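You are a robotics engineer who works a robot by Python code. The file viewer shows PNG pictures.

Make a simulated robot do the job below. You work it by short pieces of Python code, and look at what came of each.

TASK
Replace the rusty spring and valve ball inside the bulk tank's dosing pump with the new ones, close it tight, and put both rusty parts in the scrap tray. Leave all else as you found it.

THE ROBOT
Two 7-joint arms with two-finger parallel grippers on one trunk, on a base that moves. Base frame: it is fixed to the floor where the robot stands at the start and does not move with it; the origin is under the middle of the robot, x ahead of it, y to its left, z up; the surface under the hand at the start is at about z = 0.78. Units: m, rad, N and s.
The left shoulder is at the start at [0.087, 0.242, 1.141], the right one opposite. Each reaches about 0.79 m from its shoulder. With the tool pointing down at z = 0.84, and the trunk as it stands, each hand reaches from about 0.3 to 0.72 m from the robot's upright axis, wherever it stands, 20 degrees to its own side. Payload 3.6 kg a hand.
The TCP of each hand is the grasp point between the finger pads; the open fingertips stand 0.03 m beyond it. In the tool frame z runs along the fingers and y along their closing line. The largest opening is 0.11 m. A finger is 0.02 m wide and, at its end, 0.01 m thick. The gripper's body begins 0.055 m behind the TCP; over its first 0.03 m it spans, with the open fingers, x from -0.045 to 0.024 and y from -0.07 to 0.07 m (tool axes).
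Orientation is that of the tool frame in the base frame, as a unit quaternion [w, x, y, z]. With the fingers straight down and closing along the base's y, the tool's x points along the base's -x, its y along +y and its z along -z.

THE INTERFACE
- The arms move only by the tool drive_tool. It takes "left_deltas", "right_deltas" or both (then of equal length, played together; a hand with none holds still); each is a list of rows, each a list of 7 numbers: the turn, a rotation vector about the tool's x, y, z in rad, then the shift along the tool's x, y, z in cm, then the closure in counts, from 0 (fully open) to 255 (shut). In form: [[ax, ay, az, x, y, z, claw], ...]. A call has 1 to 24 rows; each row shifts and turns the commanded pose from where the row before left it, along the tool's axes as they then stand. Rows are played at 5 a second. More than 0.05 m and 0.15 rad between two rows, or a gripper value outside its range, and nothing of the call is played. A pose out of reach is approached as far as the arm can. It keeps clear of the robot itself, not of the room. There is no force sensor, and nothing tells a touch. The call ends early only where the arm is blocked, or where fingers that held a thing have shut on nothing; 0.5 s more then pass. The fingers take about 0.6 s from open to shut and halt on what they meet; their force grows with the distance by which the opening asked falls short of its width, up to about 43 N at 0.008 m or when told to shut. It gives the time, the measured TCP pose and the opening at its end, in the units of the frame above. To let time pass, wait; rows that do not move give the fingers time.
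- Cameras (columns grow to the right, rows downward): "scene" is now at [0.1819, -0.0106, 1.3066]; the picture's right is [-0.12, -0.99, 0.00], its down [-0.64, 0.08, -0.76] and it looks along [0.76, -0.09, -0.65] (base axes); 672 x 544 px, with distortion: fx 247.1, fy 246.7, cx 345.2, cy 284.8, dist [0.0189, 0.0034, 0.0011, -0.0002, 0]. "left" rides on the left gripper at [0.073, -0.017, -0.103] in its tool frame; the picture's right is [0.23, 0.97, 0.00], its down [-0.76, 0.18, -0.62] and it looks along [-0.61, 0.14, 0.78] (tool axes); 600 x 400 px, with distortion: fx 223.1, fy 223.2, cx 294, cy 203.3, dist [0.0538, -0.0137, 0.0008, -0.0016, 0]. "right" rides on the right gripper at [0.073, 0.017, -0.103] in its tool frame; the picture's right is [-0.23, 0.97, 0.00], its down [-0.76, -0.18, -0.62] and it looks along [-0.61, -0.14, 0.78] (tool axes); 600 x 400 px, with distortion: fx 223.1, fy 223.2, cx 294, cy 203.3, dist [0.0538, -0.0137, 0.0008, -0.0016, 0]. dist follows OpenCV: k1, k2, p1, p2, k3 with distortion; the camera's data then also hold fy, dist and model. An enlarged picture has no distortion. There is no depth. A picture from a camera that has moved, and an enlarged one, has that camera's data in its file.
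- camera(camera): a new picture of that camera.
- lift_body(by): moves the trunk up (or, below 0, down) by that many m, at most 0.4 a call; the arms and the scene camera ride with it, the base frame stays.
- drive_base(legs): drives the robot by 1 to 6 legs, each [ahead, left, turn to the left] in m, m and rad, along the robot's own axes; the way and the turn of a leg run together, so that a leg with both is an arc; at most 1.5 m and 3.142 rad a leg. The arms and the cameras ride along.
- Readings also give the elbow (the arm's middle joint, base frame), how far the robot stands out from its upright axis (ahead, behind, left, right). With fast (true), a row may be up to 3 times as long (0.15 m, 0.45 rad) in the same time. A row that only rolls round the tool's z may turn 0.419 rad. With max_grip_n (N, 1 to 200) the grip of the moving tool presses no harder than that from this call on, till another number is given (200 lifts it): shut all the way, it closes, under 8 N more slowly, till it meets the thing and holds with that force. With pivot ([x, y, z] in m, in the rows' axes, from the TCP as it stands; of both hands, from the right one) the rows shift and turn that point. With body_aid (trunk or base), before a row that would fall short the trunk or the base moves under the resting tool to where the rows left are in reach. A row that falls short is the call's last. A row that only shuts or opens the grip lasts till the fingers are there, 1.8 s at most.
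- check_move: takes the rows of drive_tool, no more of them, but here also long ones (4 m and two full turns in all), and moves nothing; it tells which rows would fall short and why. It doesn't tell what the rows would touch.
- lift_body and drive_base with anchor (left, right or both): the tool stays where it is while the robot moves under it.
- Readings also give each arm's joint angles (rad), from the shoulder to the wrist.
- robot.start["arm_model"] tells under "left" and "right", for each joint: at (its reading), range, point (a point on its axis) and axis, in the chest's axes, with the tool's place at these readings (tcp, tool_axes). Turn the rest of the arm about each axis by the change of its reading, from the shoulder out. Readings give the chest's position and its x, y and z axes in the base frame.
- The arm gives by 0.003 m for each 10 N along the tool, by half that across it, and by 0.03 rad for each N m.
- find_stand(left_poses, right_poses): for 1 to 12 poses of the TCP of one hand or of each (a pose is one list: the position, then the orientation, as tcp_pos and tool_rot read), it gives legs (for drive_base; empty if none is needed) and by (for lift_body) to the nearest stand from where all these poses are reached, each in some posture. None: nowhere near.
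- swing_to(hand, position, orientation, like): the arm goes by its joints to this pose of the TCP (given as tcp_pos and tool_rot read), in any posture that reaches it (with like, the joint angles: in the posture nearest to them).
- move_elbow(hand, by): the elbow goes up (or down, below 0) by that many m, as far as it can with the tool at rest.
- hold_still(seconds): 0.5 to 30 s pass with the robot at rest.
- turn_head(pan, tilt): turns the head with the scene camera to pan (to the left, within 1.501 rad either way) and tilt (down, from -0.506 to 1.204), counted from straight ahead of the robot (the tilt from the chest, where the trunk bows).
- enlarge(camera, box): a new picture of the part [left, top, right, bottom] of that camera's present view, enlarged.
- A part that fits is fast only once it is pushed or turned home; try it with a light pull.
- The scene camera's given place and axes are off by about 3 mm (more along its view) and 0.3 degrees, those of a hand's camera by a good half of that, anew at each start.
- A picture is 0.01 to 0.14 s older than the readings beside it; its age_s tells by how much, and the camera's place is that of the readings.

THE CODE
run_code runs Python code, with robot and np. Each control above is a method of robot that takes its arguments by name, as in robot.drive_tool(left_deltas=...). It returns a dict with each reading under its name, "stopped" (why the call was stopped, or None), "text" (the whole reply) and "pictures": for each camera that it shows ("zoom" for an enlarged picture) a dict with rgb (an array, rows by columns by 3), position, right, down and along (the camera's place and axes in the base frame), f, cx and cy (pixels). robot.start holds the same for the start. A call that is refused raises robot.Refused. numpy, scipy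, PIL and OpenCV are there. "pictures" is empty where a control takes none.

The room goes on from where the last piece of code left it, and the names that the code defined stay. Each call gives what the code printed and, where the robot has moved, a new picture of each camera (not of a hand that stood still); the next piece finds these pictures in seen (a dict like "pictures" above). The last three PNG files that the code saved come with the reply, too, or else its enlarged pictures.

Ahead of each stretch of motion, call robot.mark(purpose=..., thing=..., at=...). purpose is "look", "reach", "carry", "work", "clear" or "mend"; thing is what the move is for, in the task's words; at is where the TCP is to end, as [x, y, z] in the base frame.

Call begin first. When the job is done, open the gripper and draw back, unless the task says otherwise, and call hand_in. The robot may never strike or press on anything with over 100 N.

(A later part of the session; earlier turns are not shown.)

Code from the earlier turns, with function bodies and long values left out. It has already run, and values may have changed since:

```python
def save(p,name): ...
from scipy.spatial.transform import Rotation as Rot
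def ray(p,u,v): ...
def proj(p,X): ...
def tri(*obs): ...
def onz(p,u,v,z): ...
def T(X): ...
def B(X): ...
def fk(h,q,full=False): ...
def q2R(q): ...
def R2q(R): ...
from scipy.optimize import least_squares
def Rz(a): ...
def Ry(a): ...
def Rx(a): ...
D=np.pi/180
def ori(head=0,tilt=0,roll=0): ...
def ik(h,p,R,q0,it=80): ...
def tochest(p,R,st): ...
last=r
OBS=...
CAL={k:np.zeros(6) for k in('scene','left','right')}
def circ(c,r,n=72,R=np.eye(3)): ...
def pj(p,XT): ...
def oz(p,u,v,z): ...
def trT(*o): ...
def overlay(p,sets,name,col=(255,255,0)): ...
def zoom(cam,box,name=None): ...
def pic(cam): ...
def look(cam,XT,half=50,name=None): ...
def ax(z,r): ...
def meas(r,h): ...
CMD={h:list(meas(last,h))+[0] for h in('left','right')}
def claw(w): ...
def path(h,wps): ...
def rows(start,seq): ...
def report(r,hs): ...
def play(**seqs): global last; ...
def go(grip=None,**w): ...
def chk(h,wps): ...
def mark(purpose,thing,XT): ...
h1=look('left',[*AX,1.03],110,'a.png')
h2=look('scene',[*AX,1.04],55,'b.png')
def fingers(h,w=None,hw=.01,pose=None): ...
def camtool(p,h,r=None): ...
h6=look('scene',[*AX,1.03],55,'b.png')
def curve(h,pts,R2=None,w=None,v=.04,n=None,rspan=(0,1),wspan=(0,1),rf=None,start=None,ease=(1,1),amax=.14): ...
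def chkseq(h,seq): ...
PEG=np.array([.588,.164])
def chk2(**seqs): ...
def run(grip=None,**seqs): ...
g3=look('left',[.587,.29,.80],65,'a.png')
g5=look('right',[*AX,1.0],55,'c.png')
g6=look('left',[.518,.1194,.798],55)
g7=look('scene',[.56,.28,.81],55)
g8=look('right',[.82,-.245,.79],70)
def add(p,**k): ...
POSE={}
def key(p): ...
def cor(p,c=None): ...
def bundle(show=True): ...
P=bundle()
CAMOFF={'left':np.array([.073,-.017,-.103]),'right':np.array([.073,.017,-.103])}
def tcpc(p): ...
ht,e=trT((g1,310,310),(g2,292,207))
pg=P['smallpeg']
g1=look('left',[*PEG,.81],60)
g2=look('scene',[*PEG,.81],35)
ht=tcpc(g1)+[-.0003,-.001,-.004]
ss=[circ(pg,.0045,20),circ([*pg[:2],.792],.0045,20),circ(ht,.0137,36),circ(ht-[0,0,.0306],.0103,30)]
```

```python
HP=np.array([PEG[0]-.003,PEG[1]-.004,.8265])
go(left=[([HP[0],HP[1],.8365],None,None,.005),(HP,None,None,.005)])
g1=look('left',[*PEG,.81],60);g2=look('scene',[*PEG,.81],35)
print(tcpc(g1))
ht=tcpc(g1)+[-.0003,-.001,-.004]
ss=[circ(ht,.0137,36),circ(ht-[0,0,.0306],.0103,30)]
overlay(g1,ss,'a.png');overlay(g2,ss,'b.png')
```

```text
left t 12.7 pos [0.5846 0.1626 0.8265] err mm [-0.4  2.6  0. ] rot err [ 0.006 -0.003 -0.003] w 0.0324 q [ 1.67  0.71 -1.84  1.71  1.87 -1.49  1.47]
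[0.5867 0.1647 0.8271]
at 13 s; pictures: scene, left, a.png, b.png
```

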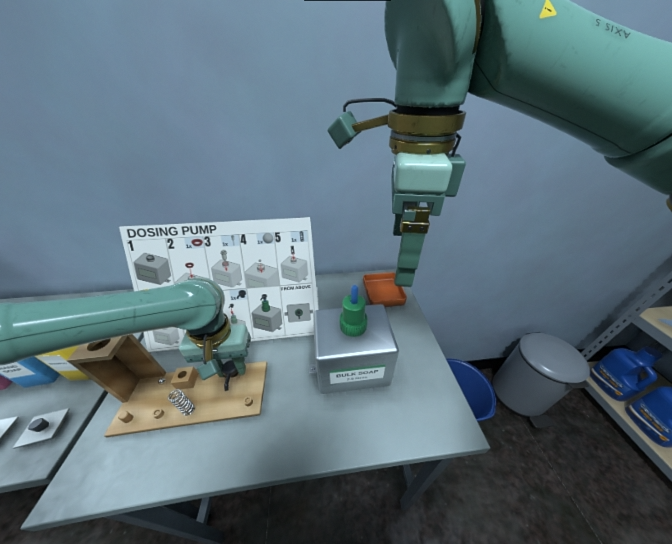

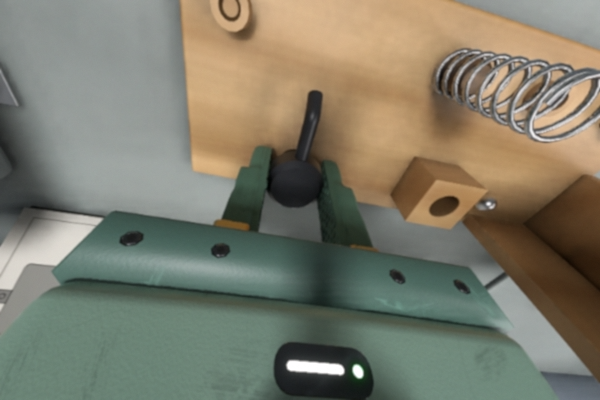

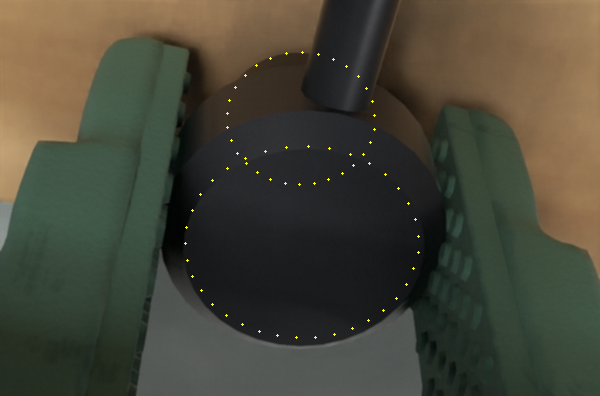

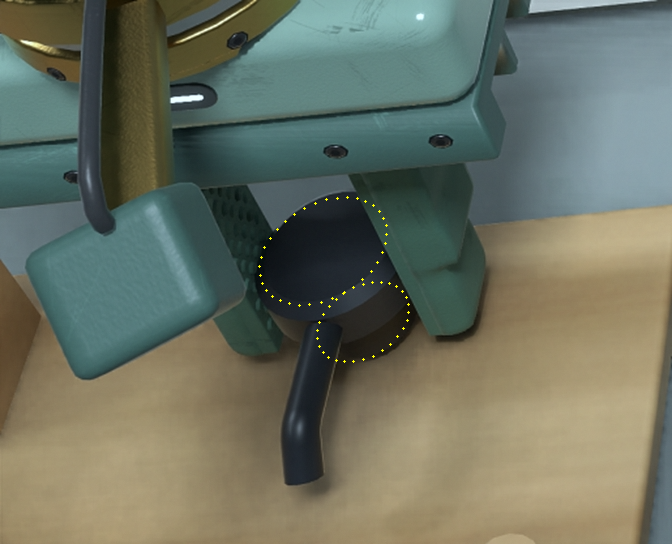

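```python
CMD['left'][0]=CMD['left'][0]+[.0002,.002,0];CMD['left'][1]=Rz(-.003)@CMD['left'][1]
CMD['right'][0]=CMD['right'][0]+[.0006,-.0014,-.0007];CMD['right'][1]=Rot.from_rotvec([-.002,0,-.002]).as_matrix()@CMD['right'][1]
HP=CMD['left'][0]+[.0005,.001,0];print(HP)
AX=np.array([.580,-.1068])
mark("clear","pump head",[.575,.15,1.06])
go(left=[(HP,None,.052)])
sl=curve('left',[HP+[0,0,.12],[.575,.15,1.06]],w=.04,wspan=(.4,1),n=14)
R_=CMD['right'][1];rv=Rot.from_matrix(R_.T@ori(0,0,270)).as_rotvec()
sr=curve('right',[[*AX,1.12],[*AX,1.04]],ori(0,0,270),w=.066,ease=(0,0),amax=.148)
mark("reach","pump collar",[*AX,.984])
run(left=sl,right=sr)
k1=look('right',[*AX,.99],90);k2=look('scene',[*AX,.99],55);k3=look('scene',[*PEG,.81],35,'c.png')
sets=[ax(.9897,.006),ax(.9877,.0213),ax(.948,.027),ax(1.026,.004)]
overlay(k1,sets+[fingers('right')],'a.png');overlay(k2,sets+[fingers('right')],'b.png');print(tcpc(k1))
```

```text
[0.5857 0.163  0.8265]
left t 13.5 pos [0.5849 0.1632 0.8256] err mm [-0.8  0.2 -0.9] rot err [-0.004 -0.    -0.   ] w 0.0524 q [ 1.66  0.71 -1.84  1.71  1.87 -1.48  1.46]
20 every row is in reach
left t 18.6 pos [0.5746 0.1494 1.0611] err mm [-0.4 -0.6  1.1] rot err [ 0.004  0.    -0.   ] w 0.0406 q [ 2.19  0.71 -1.8   1.77  2.52 -1.92  1.64]
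right t 18.6 pos [ 0.579  -0.1068  1.039 ] err mm [-1. -0. -1.] rot err [ 0.    -0.     0.008] w 0.066 q [ 1.78  0.34 -1.32  1.61 -2.39  2.32  1.98]
[ 0.5791 -0.1064  1.0413]
at 19 s; pictures: scene, right, left, c.png, a.png, b.png
```

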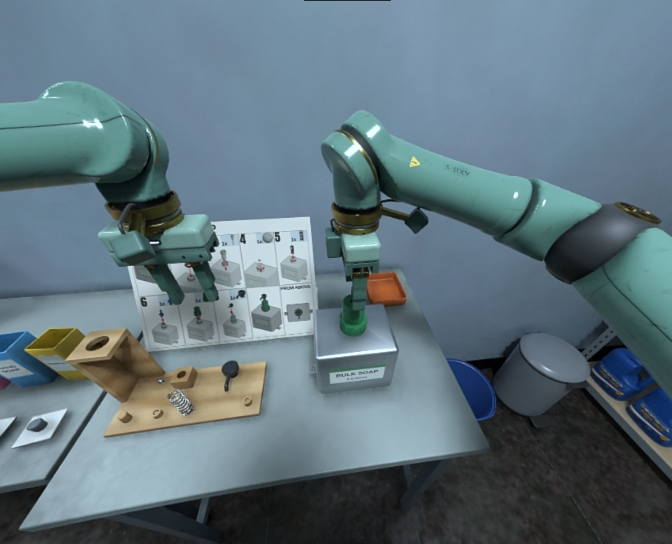

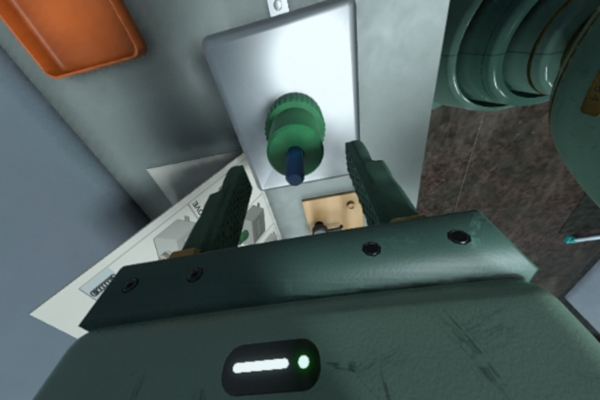

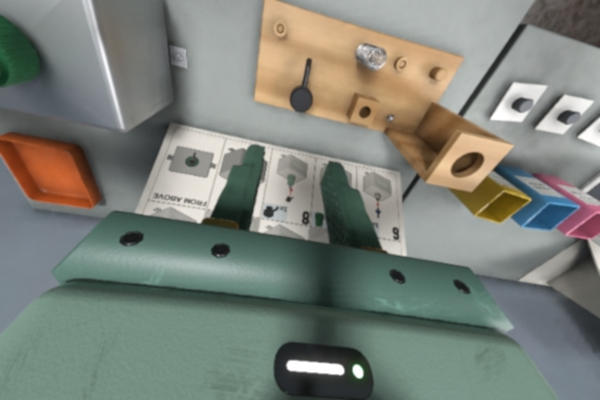

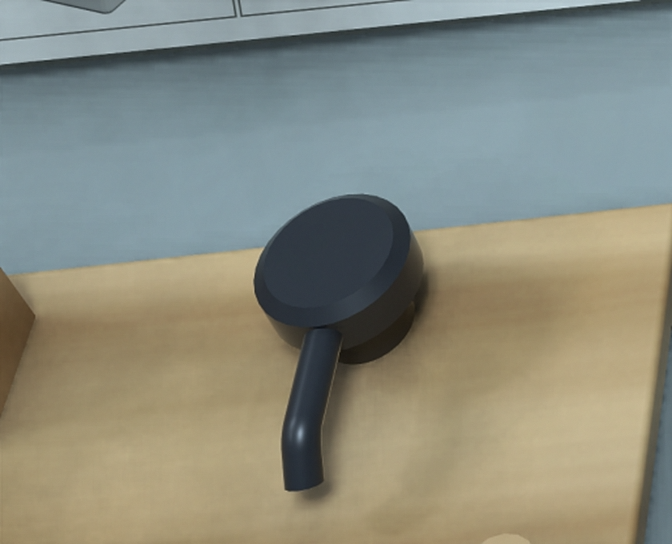

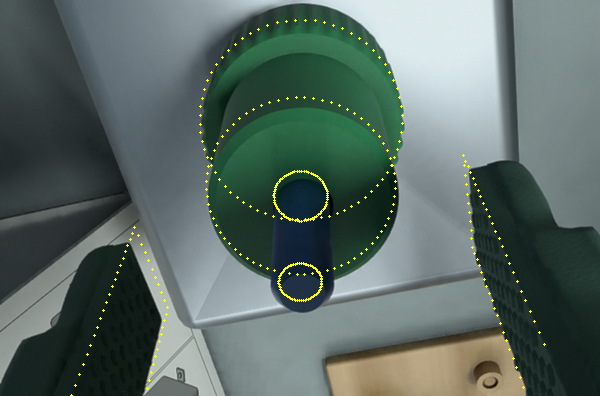

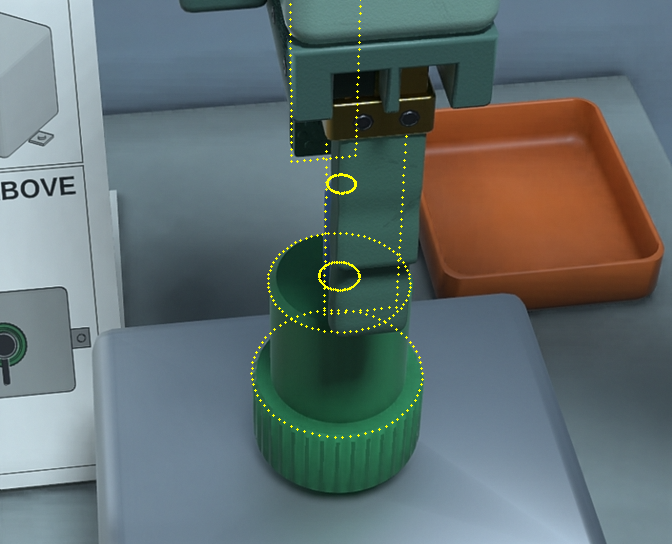

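```python
AX=np.array([.5805,-.1066])
go(right=[([*AX,.995],None,None,.025),([*AX,.984],None,.055,.015),(None,None,0)])
c0=zoom('right',[215,110,375,250],'a.png');cs0=zoom('scene',[314,275,398,343],'b.png');print(tcpc(c0))
```

```text
right t 20.5 pos [ 0.5792 -0.1061  0.9842] err mm [-1.3  0.5  0.2] rot err [ 0.003 -0.003  0.009] w 0.0421 q [ 1.66  0.36 -1.33  1.65 -2.44  2.22  2.04]
[ 0.5803 -0.1058  0.9836]
at 21 s; pictures: scene, right, a.png, b.png
```

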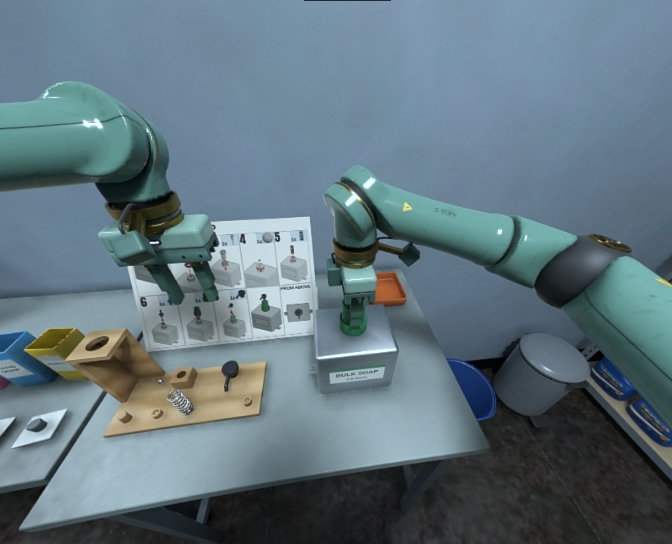

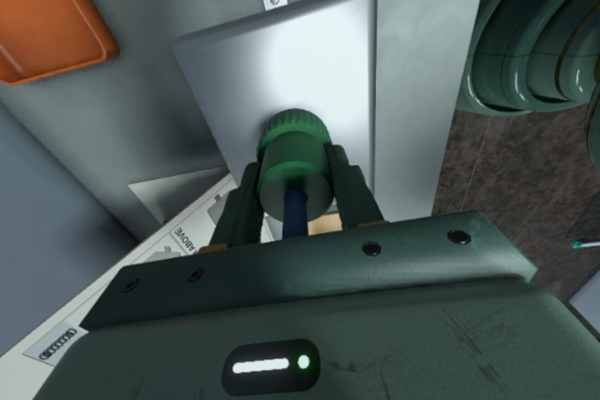

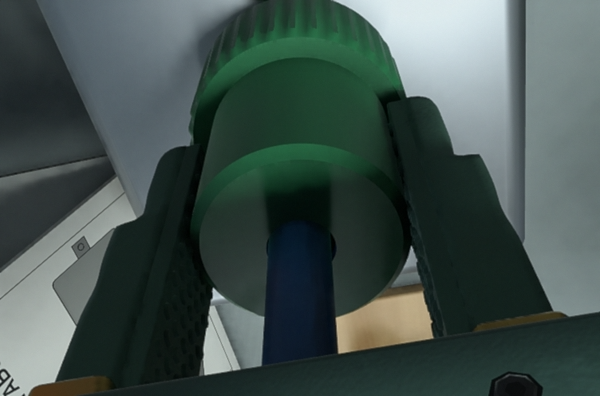

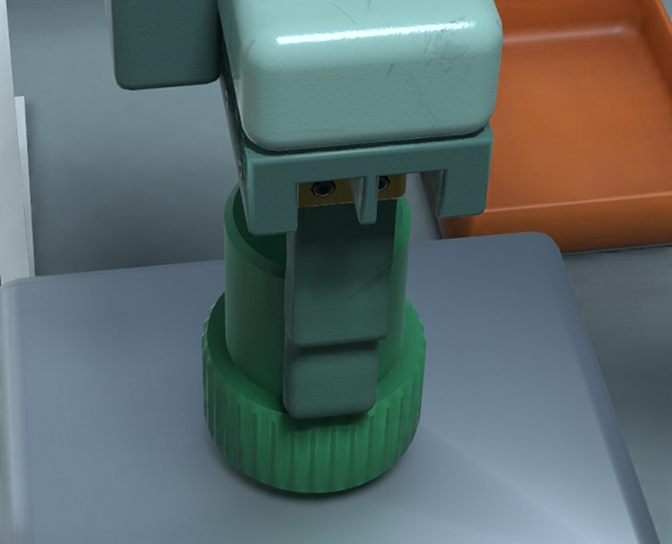

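```python
def screw(h,a0,a1,z0,z1,step=.14,xy=None):
    xy=AX if xy is None else xy
    n=int(np.ceil(abs(a1-a0)*D/step));c=CMD[h][2]
    return [(np.array([*xy,z0+(z1-z0)*i/n]),ori(0,0,a0+(a1-a0)*i/n),c) for i in range(1,n+1)]
AX=np.array([.5803,-.1068])
mark("work","pump collar",[*AX,.987])
run(right=screw('right',270,180,.984,.9848))
c1=zoom('right',[215,110,375,250],'a.png');cs1=zoom('scene',[314,275,398,343],'b.png');print(tcpc(c1))
```

```text
12 every row is in reach
right t 23.3 pos [ 0.5787 -0.1063  0.9841] err mm [-1.6  0.5 -0.7] rot err [0.003 0.006 0.005] w 0.0421 q [ 1.83  0.38 -1.55  1.64 -2.14  1.97  0.61]
[ 0.5785 -0.1063  0.9855]
at 23 s; pictures: scene, right, a.png, b.png
```

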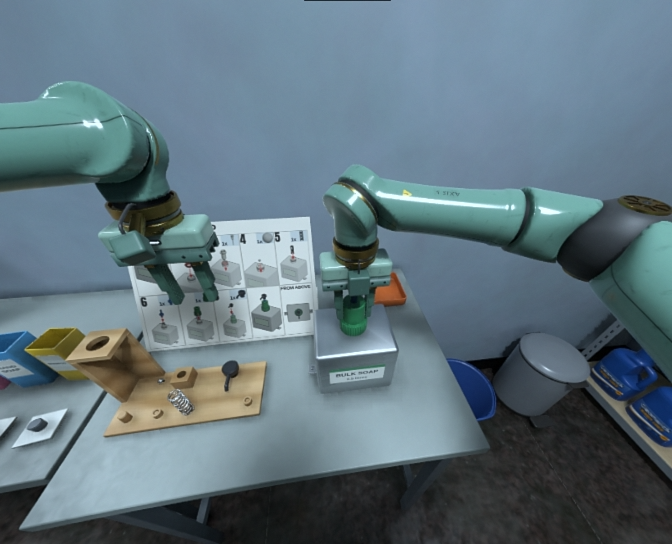

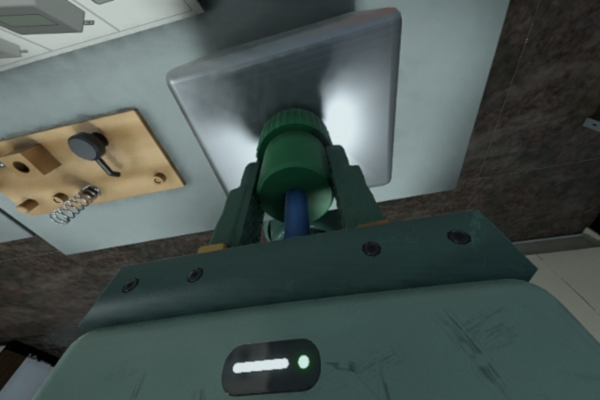

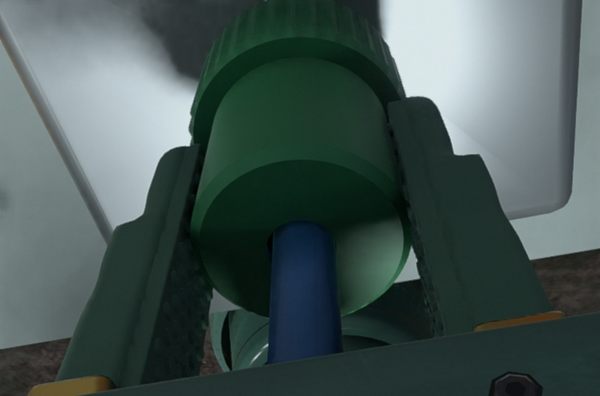

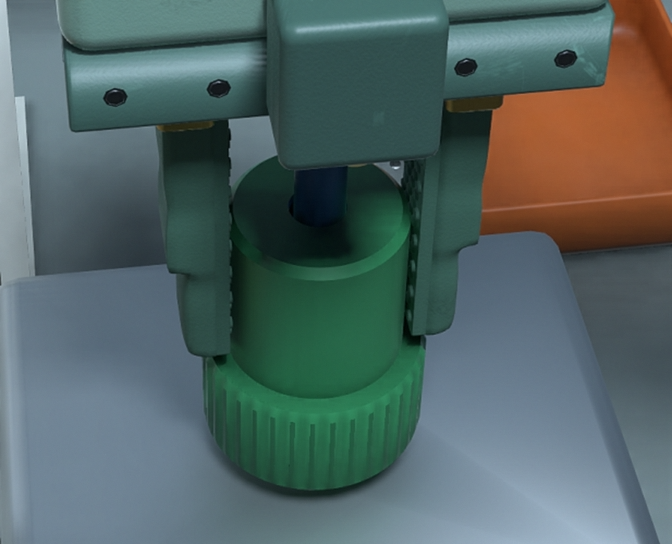

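```python
AX=np.array([.5798,-.1065])
try:
    run(right=screw('right',180,-15,.9848,.9885,step=.28))
except robot.Refused as e:
    print(e);run(right=screw('right',180,-15,.9848,.9885,step=.145))
c2=zoom('right',[215,110,375,250],'a.png');cs2=zoom('scene',[314,275,398,343],'b.png');print(tcpc(c2))
```

```text
13 every row is in reach
right t 26.2 pos [ 0.58   -0.1052  0.9887] err mm [0.2 1.3 0.2] rot err [-0.001 -0.006  0.009] w 0.0421 q [ 2.05  0.35 -1.84  1.65 -1.82  1.67 -2.68]
[ 0.5816 -0.1067  0.9869]
at 26 s; pictures: scene, right, a.png, b.png
```

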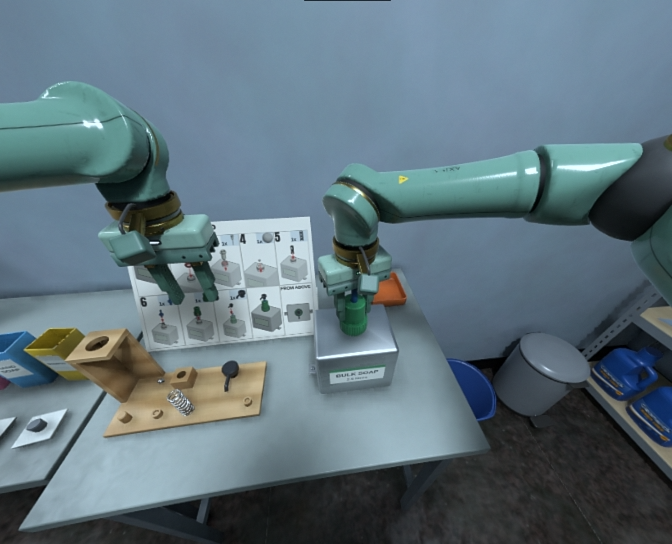

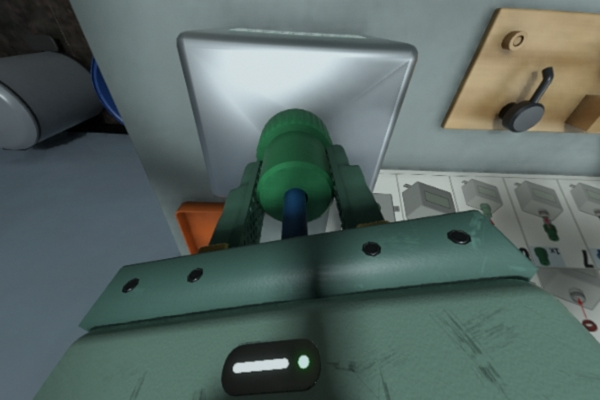

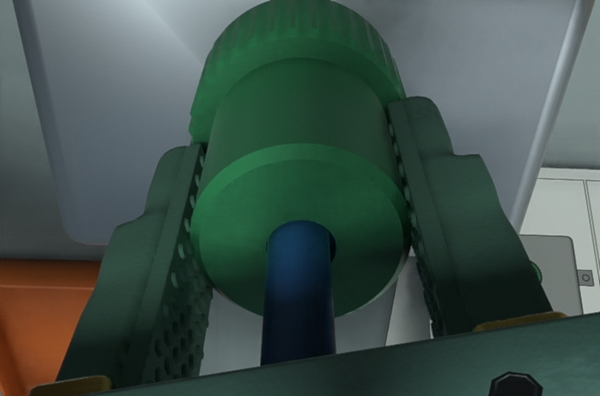

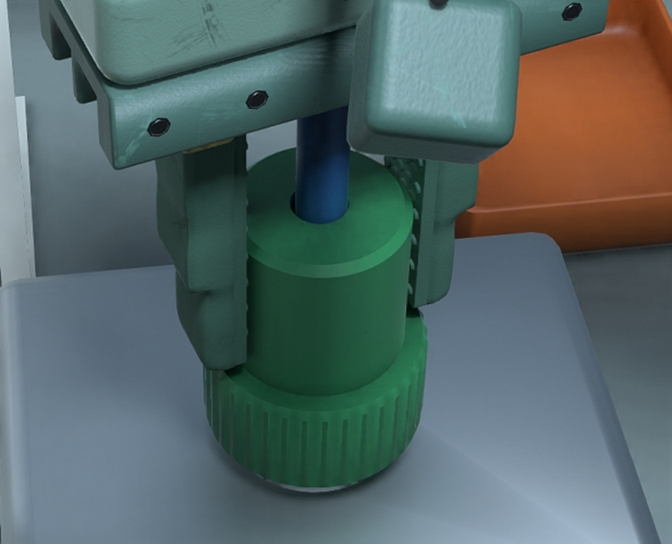

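```python
go(right=[([*AX,.9925],None,None,.004)])
cs3=zoom('scene',[314,275,398,343],'b.png');c3=zoom('right',[215,110,375,250],'a.png');print(tcpc(c3))
```

```text
right t 26.7 pos [ 0.58   -0.1052  0.9887] err mm [ 0.2  1.3 -3.8] rot err [-0.001 -0.006  0.011] w 0.0421 q [ 2.05  0.35 -1.83  1.65 -1.82  1.67 -2.68]
[ 0.5817 -0.1065  0.987 ]
at 27 s; pictures: scene, b.png, a.png
```

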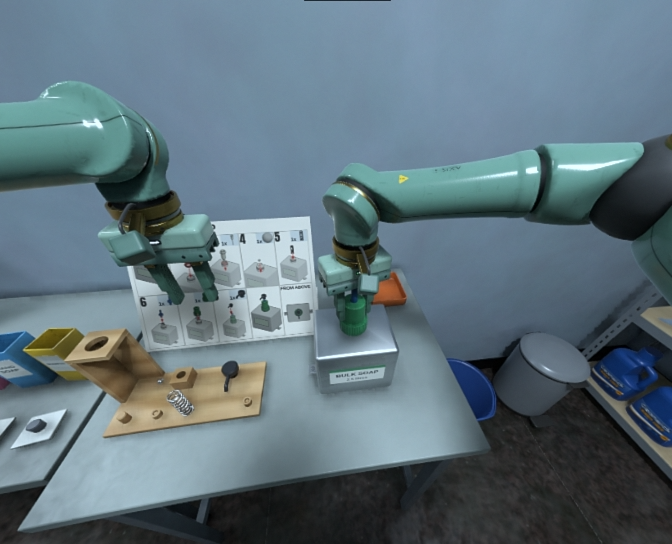

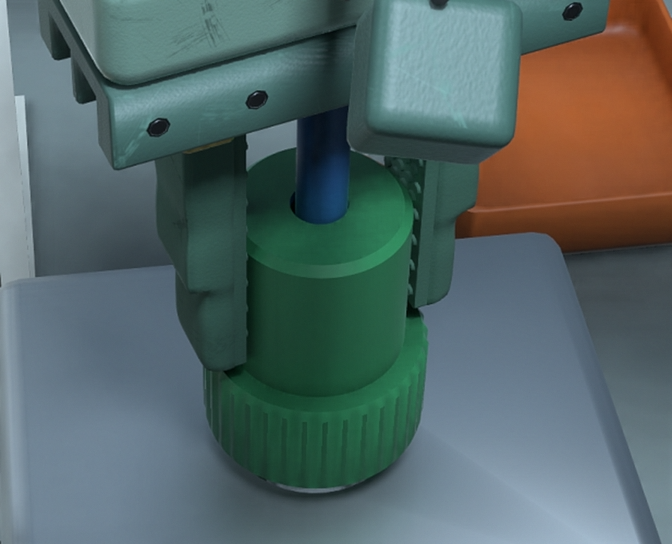

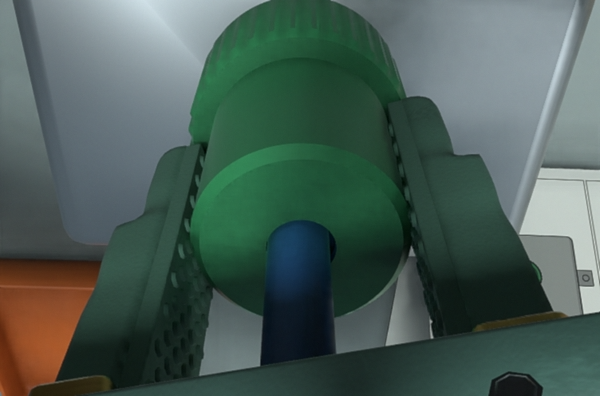

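```python
go(right=[([*AX,.987],None,None,.01),(None,None,.06)])
run(right=screw('right',-15,270,.987,.987,step=.40))
go(right=[(None,None,0)]);print(tcpc(pic('right')))
run(right=screw('right',270,255,.987,.989,step=.28)+screw('right',255,180,.989,.9903,step=.28))
cs4=zoom('scene',[314,275,398,343],'b.png');c4=zoom('right',[215,110,375,250],'a.png');print(tcpc(c4))
```

```text
right t 27.5 pos [ 0.5802 -0.1058  0.9891] err mm [0.4 0.7 2.1] rot err [ 0.001 -0.004  0.001] w 0.0598 q [ 2.05  0.35 -1.83  1.65 -1.81  1.67 -2.68]
13 every row is in reach
right t 30.5 pos [ 0.5801 -0.1056  0.988 ] err mm [0.3 0.9 1. ] rot err [0.007 0.002 0.001] w 0.0598 q [ 1.67  0.36 -1.33  1.65 -2.43  2.22  2.05]
right t 31.5 pos [ 0.5798 -0.1063  0.9875] err mm [0.  0.2 0.5] rot err [0.007 0.002 0.001] w 0.0417 q [ 1.67  0.36 -1.34  1.64 -2.43  2.22  2.05]
[ 0.5807 -0.1061  0.9888]
6 every row is in reach
Traceback (most recent call last):
  File "code31", line 4, in <module>
    run(right=screw('right',270,255,.987,.989,step=.28)+screw('right',255,180,.989,.9903,step=.28))
    ~~~^^^^^^^^^^^^^^^^^^^^^^^^^^^^^^^^^^^^^^^^^^^^^^^^^^^^^^^^^^^^^^^^^^^^^^^^^^^^^^^^^^^^^^^^^^^^
  File "code20", line 7, in run
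    return play(**seqs)
  File "code14", line 61, in play
    r=robot.drive_tool(**{h+'_deltas':rows(CMD[h],s[i:i+m]) for h,s in seqs.items()},**OPT);last=r
Refused: row 1 steps farther than a row can; nothing moved
at 32 s; pictures: scene, right
```

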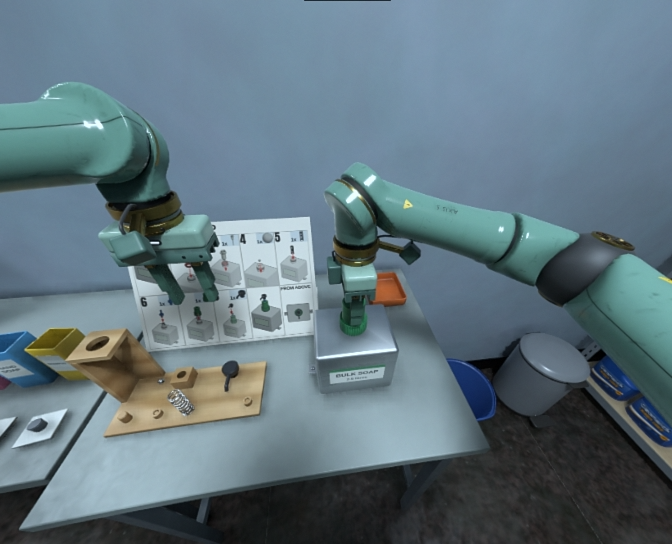

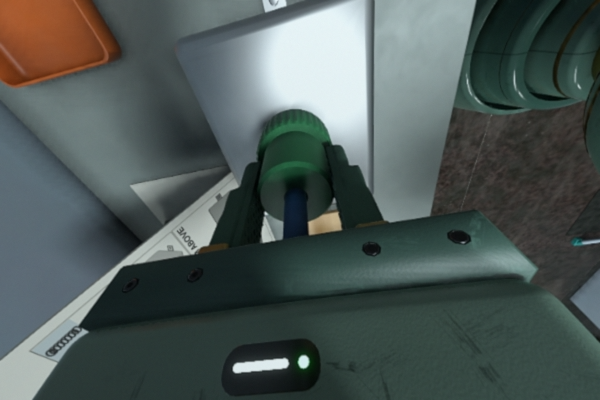

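```python
run(right=screw('right',270,262,.987,.989,step=.145)+screw('right',262,165,.989,.9905,step=.29))
cs4=zoom('scene',[314,275,398,343],'b.png');c4=zoom('right',[215,110,375,250],'a.png');print(tcpc(c4))
```

```text
7 every row is in reach
right t 33.3 pos [ 0.5803 -0.107   0.9891] err mm [ 0.5 -0.5 -1.4] rot err [-0.002  0.008  0.009] w 0.0417 q [ 1.87  0.37 -1.59  1.64 -2.09  1.93  0.36]
[ 0.579  -0.1058  0.9895]
at 33 s; pictures: scene, right, b.png, a.png
```

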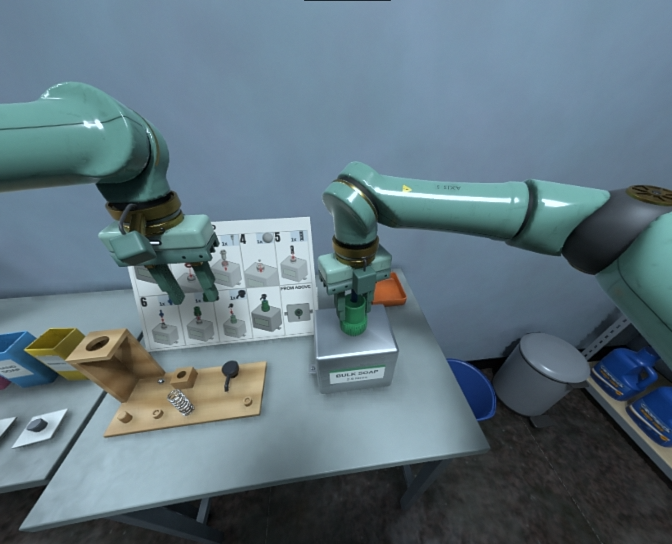

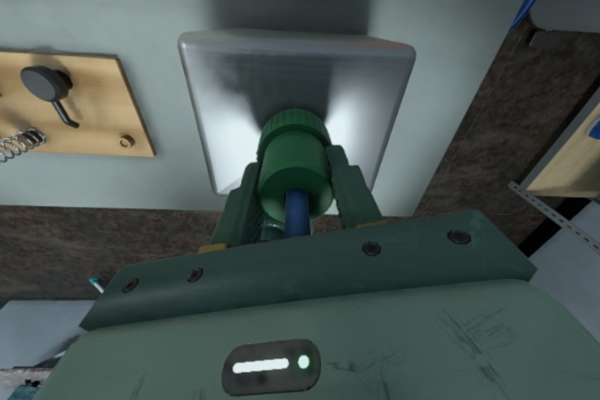

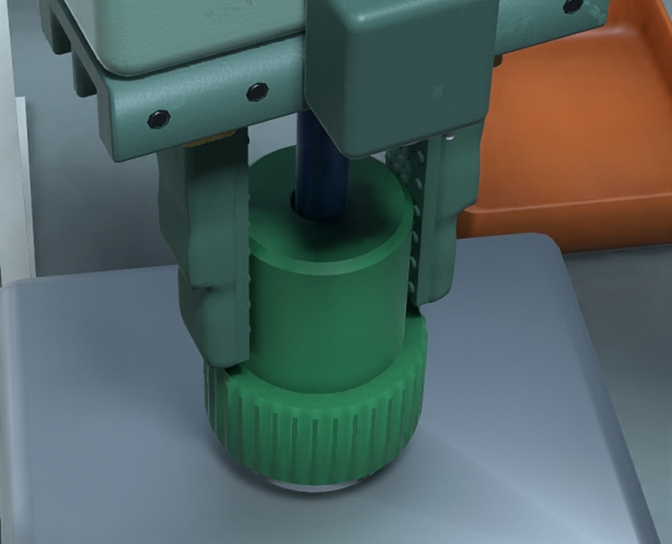

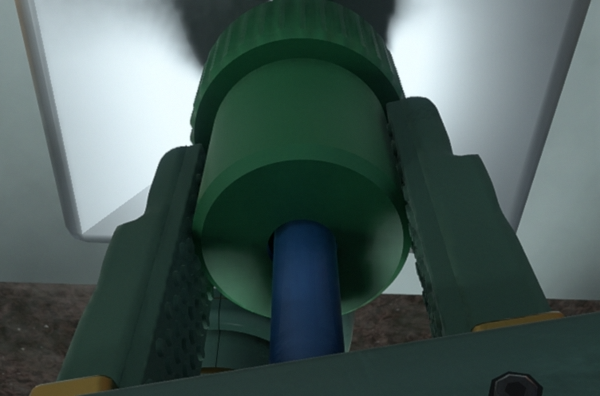

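```python
run(right=screw('right',165,-15,.9905,.9942,step=.27))
cs5=zoom('scene',[314,275,398,343],'b.png');c5=zoom('right',[215,110,375,250],'a.png');print(tcpc(c5))
```

```text
12 every row is in reach
right t 36.2 pos [ 0.5788 -0.1069  0.9904] err mm [-1.  -0.4 -3.8] rot err [ 0.005 -0.003  0.009] w 0.0417 q [ 2.06  0.35 -1.84  1.65 -1.8   1.66 -2.68]
[ 0.5812 -0.1072  0.9903]
at 36 s; pictures: scene, right, b.png, a.png
```

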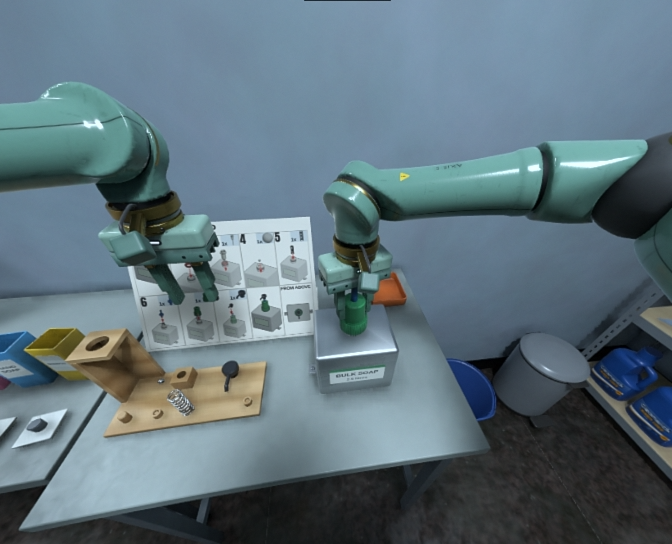

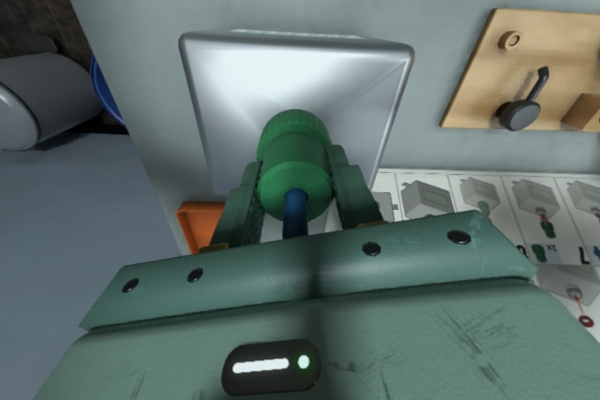

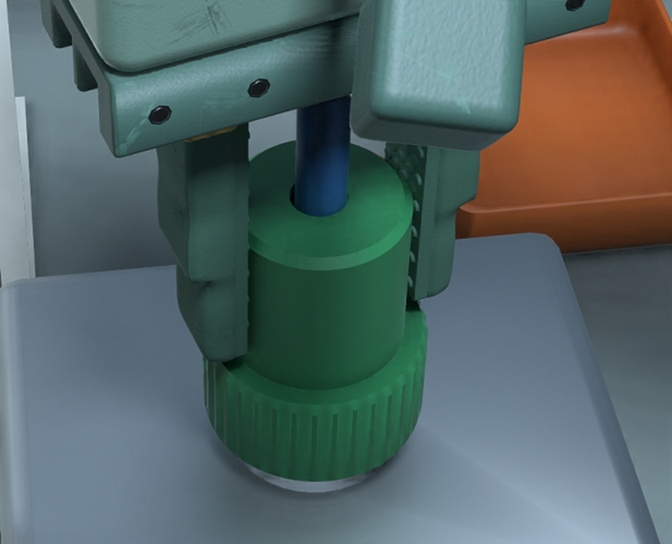

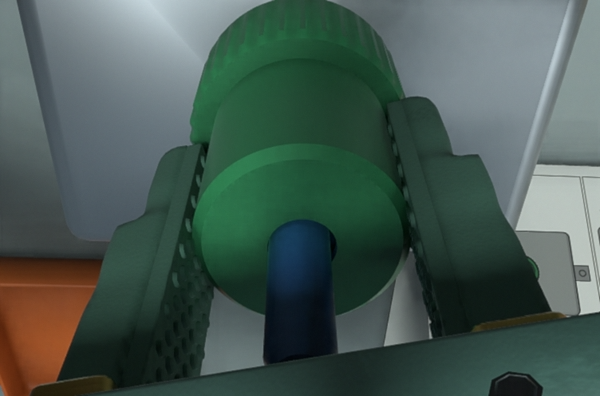

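```python
go(right=[([*AX,.9897],None,None,.01),(None,None,.06)])
run(right=screw('right',-15,270,.9897,.9897,step=.40))
go(right=[(None,None,0)]);print(tcpc(pic('right')))
run(right=screw('right',270,262,.9897,.992,step=.145)+screw('right',262,90,.992,.995,step=.28))
cs6=zoom('scene',[314,275,398,343],'b.png');c6=zoom('right',[215,110,375,250],'a.png');print(tcpc(c6))
```

```text
right t 36.9 pos [ 0.5795 -0.1052  0.9906] err mm [-0.3  1.3  0.9] rot err [ 0.005 -0.003  0.009] w 0.0596 q [ 2.06  0.35 -1.84  1.65 -1.8   1.66 -2.68]
13 every row is in reach
right t 39.9 pos [ 0.5801 -0.1046  0.9897] err mm [0.3 1.9 0. ] rot err [-0.002  0.001 -0.002] w 0.0596 q [ 1.69  0.35 -1.35  1.64 -2.4   2.21  2.06]
right t 41.1 pos [ 0.5796 -0.1055  0.9904] err mm [-0.2  1.   0.7] rot err [-0.     0.003  0.001] w 0.0417 q [ 1.69  0.36 -1.35  1.64 -2.4   2.21  2.05]
[ 0.5796 -0.1059  0.9905]
12 every row is in reach
right t 43.9 pos [ 0.5797 -0.1068  0.9912] err mm [-0.1 -0.3 -3.8] rot err [-0.003 -0.003  0.006] w 0.0418 q [ 1.97  0.37 -1.71  1.65 -1.95  1.8  -0.89]
[ 0.58   -0.1079  0.9913]
at 44 s; pictures: scene, right, b.png, a.png
```

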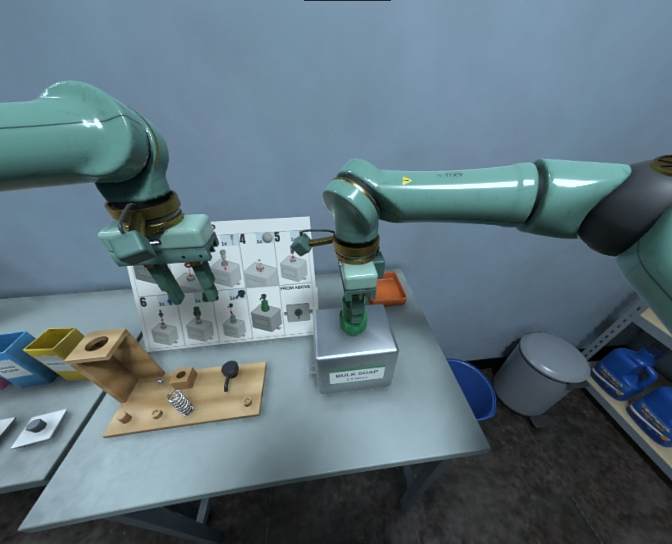

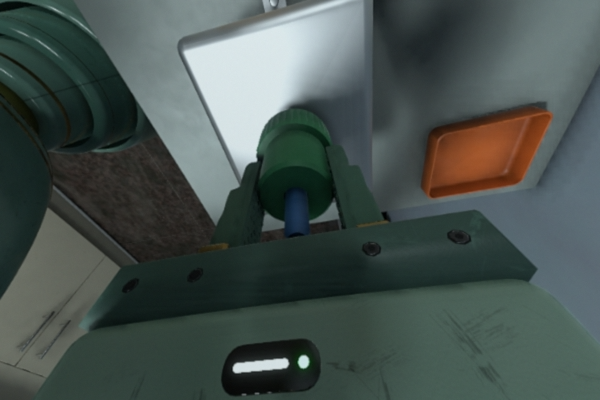

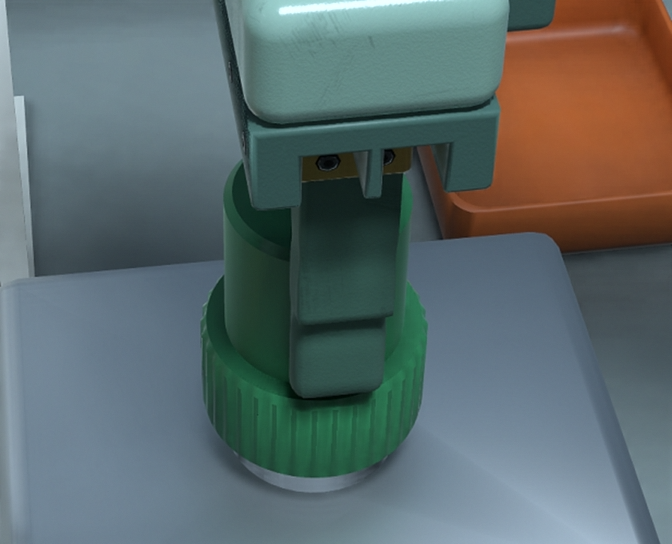

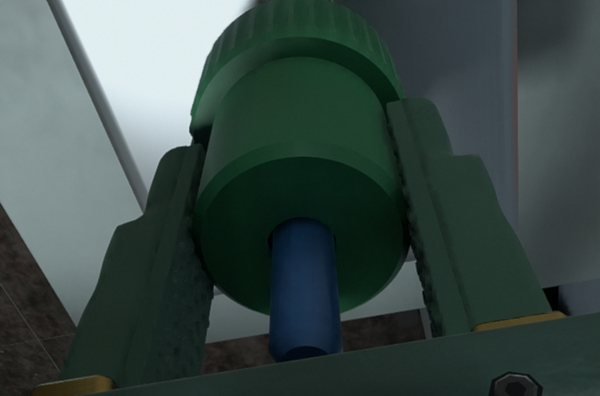

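```python
run(right=screw('right',90,-15,.995,.996,step=.28))
cs7=zoom('scene',[314,275,398,343],'b.png');c7=zoom('right',[215,110,375,250],'a.png');print(tcpc(c7))
```

```text
7 every row is in reach
right t 45.6 pos [ 0.5802 -0.1069  0.9926] err mm [ 0.4 -0.4 -3.4] rot err [0.002 0.    0.009] w 0.0418 q [ 2.07  0.35 -1.84  1.64 -1.79  1.67 -2.7 ]
[ 0.5811 -0.1059  0.9935]
at 46 s; pictures: scene, right, b.png, a.png
```

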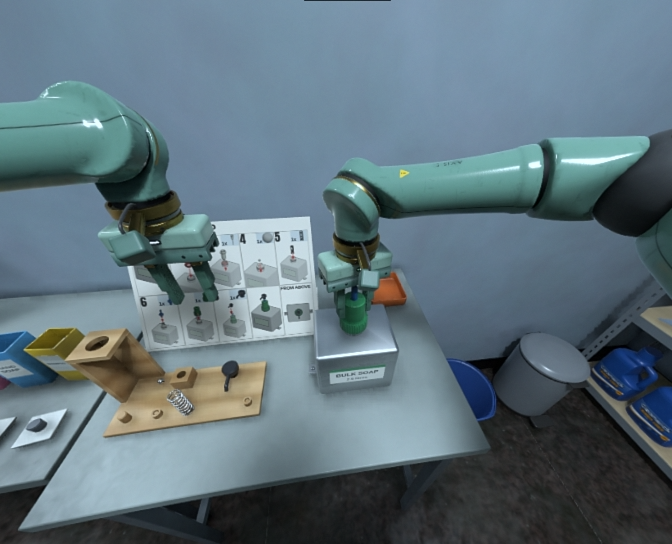

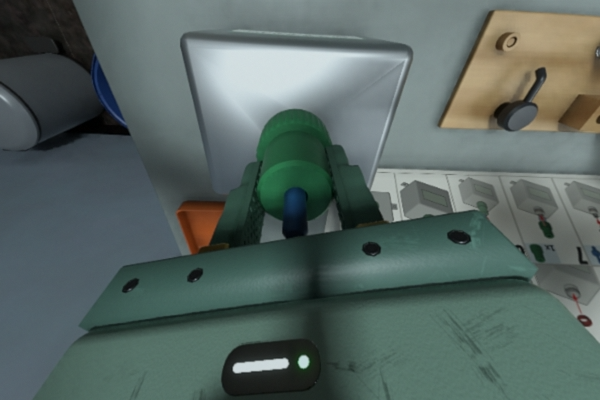

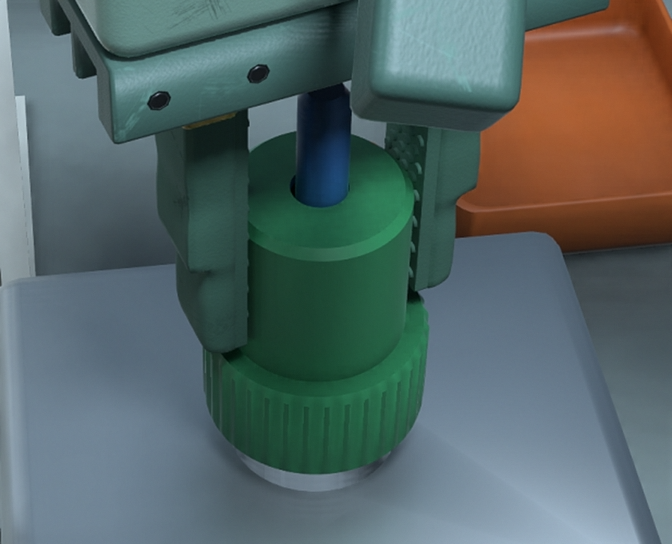

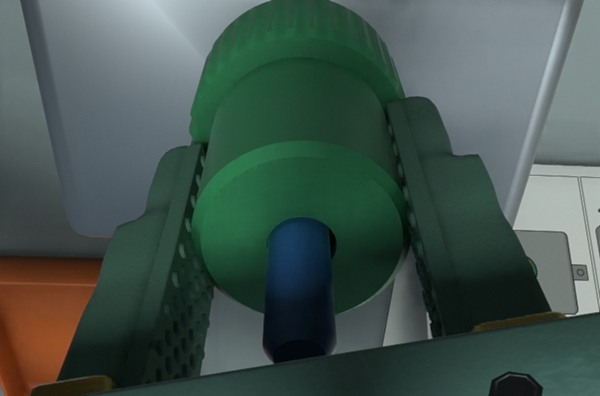

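```python
go(right=[([*AX,.9925],None,None,.01),(None,None,.06)])
run(right=screw('right',-15,270,.9925,.9925,step=.40))
go(right=[(None,None,0)]);print(tcpc(pic('right')))
run(right=screw('right',270,262,.9925,.995,step=.145)+screw('right',262,165,.995,.9972,step=.29))
cs8=zoom('scene',[314,275,398,343],'b.png');c8=zoom('right',[215,110,375,250],'a.png');print(tcpc(c8))
```

```text
right t 46.6 pos [ 0.5779 -0.1059  0.9936] err mm [-1.9  0.6  1.1] rot err [0.002 0.    0.007] w 0.0598 q [ 2.07  0.35 -1.84  1.64 -1.79  1.67 -2.69]
13 every row is in reach
right t 49.6 pos [ 0.58   -0.1059  0.9945] err mm [0.2 0.6 2. ] rot err [ 0.002 -0.004 -0.002] w 0.0598 q [ 1.7   0.36 -1.37  1.65 -2.38  2.19  2.07]
right t 50.5 pos [ 0.5791 -0.1064  0.9924] err mm [-0.7  0.1 -0.1] rot err [ 0.002 -0.001  0.008] w 0.0422 q [ 1.71  0.36 -1.37  1.64 -2.38  2.19  2.06]
[ 0.5802 -0.1071  0.9939]
7 every row is in reach
right t 52.5 pos [ 0.5793 -0.1059  0.994 ] err mm [-0.5  0.6 -3.2] rot err [-0.     0.002  0.009] w 0.0422 q [ 1.88  0.37 -1.59  1.64 -2.08  1.93  0.36]
[ 0.581  -0.1056  0.995 ]
at 52 s; pictures: scene, right, b.png, a.png
```

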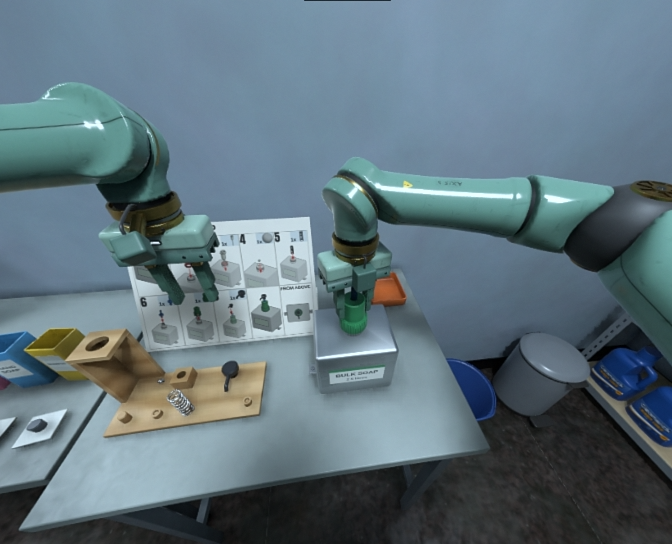

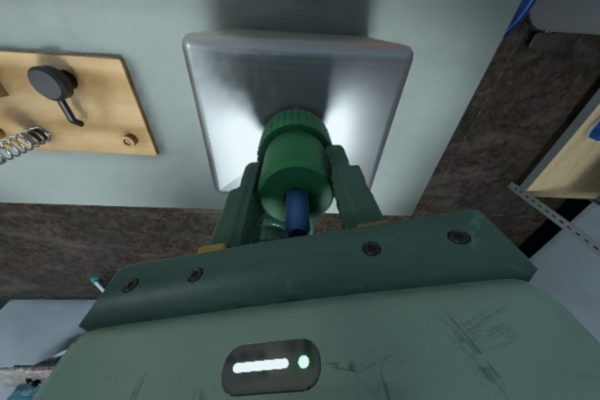

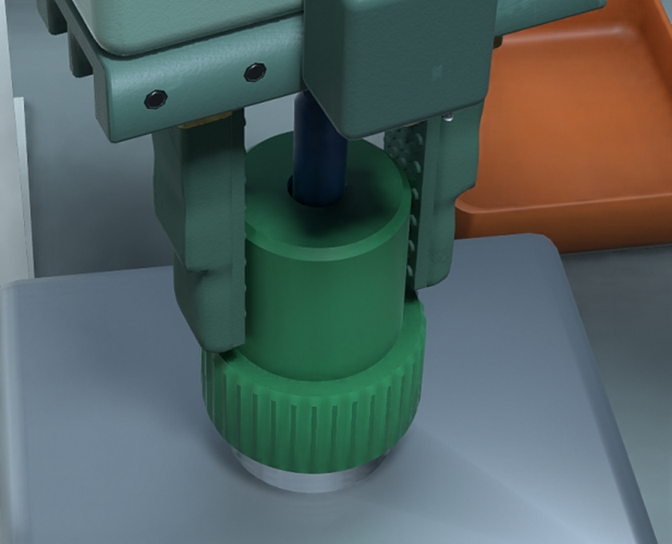

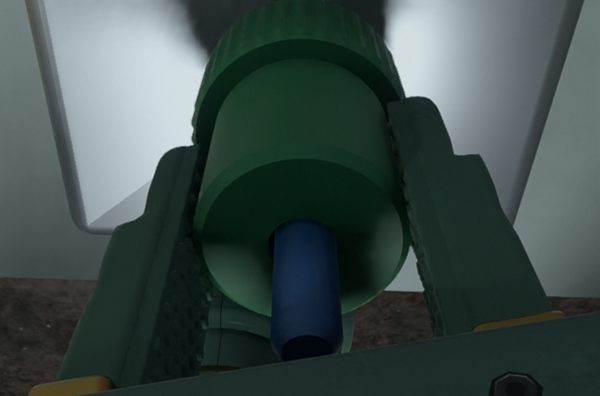

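```python
run(right=screw('right',165,0,.9972,1.0,step=.28))
cs9=zoom('scene',[314,275,398,343],'b.png');c9=zoom('right',[215,110,375,250],'a.png');print(tcpc(c9))
```

```text
11 every row is in reach
right t 55.0 pos [ 0.5797 -0.1027  1.0014] err mm [-0.1  3.8  1.4] rot err [0.006 0.003 0.009] w 0.0422 q [ 2.07  0.35 -1.82  1.63 -1.8   1.7  -2.45]
[ 0.5804 -0.1051  1.0025]
at 55 s; pictures: scene, right, b.png, a.png
```

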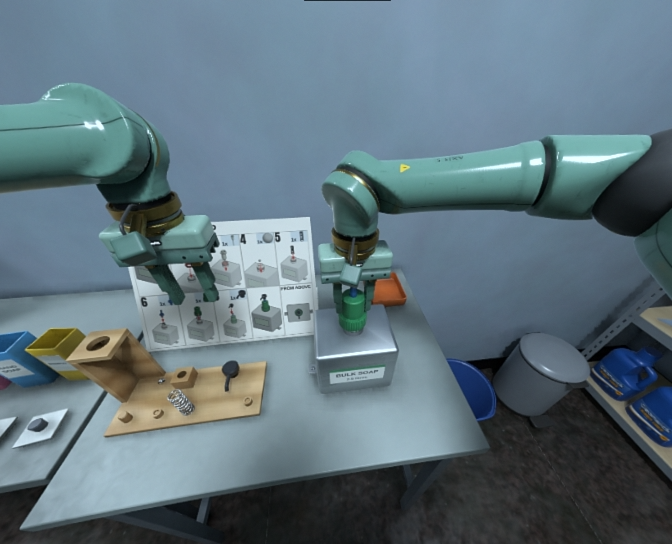

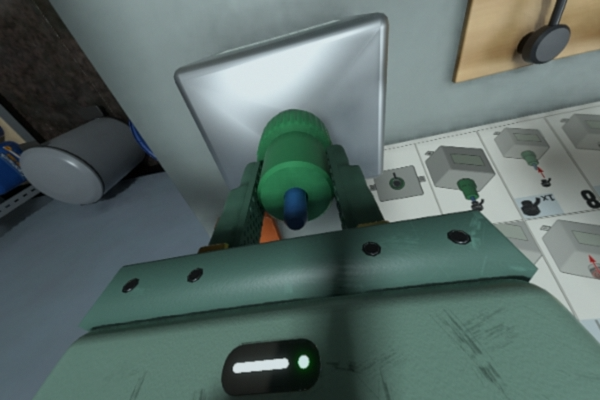

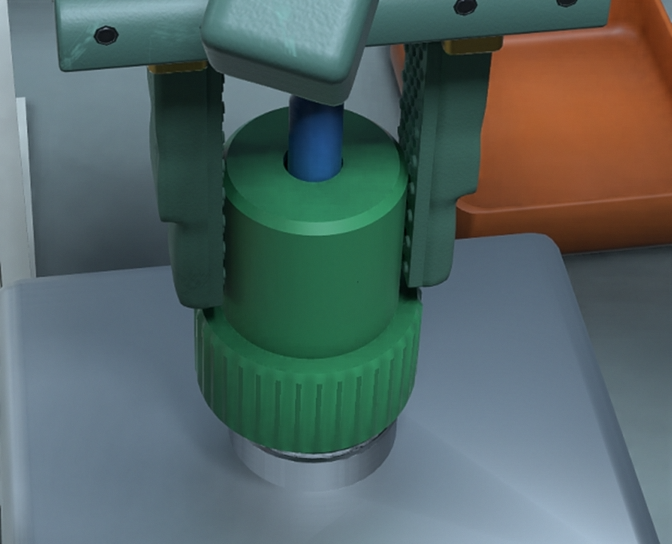

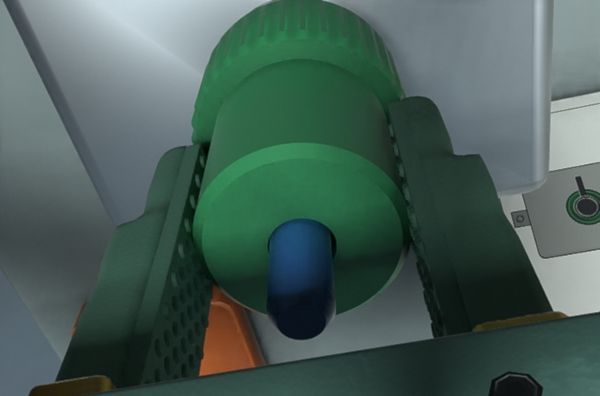

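```python
CP=np.array([.46,-.265])
mark("carry","pump collar",[*CP,.843])
a=AX+[0,-.0014]
go(right=[([*a,1.006],None,None,.006),([*a,1.04],None,None,.012),([*a,1.112],None,None,.02)])
d1=zoom('scene',[314,275,398,343],'b.png');d2=look('right',[*AX,1.0],70,'a.png');print(tcpc(d2));d3=zoom('left',[0,10,130,100],'c.png')
```

```text
right t 57.3 pos [ 0.5789 -0.1072  1.1154] err mm [-0.9  0.7  3.4] rot err [0.002 0.002 0.003] w 0.0422 q [ 2.28  0.32 -1.78  1.51 -1.69  1.92 -2.64]
[ 0.5794 -0.1064  1.1152]
at 57 s; pictures: scene, right, b.png, a.png, c.png
```

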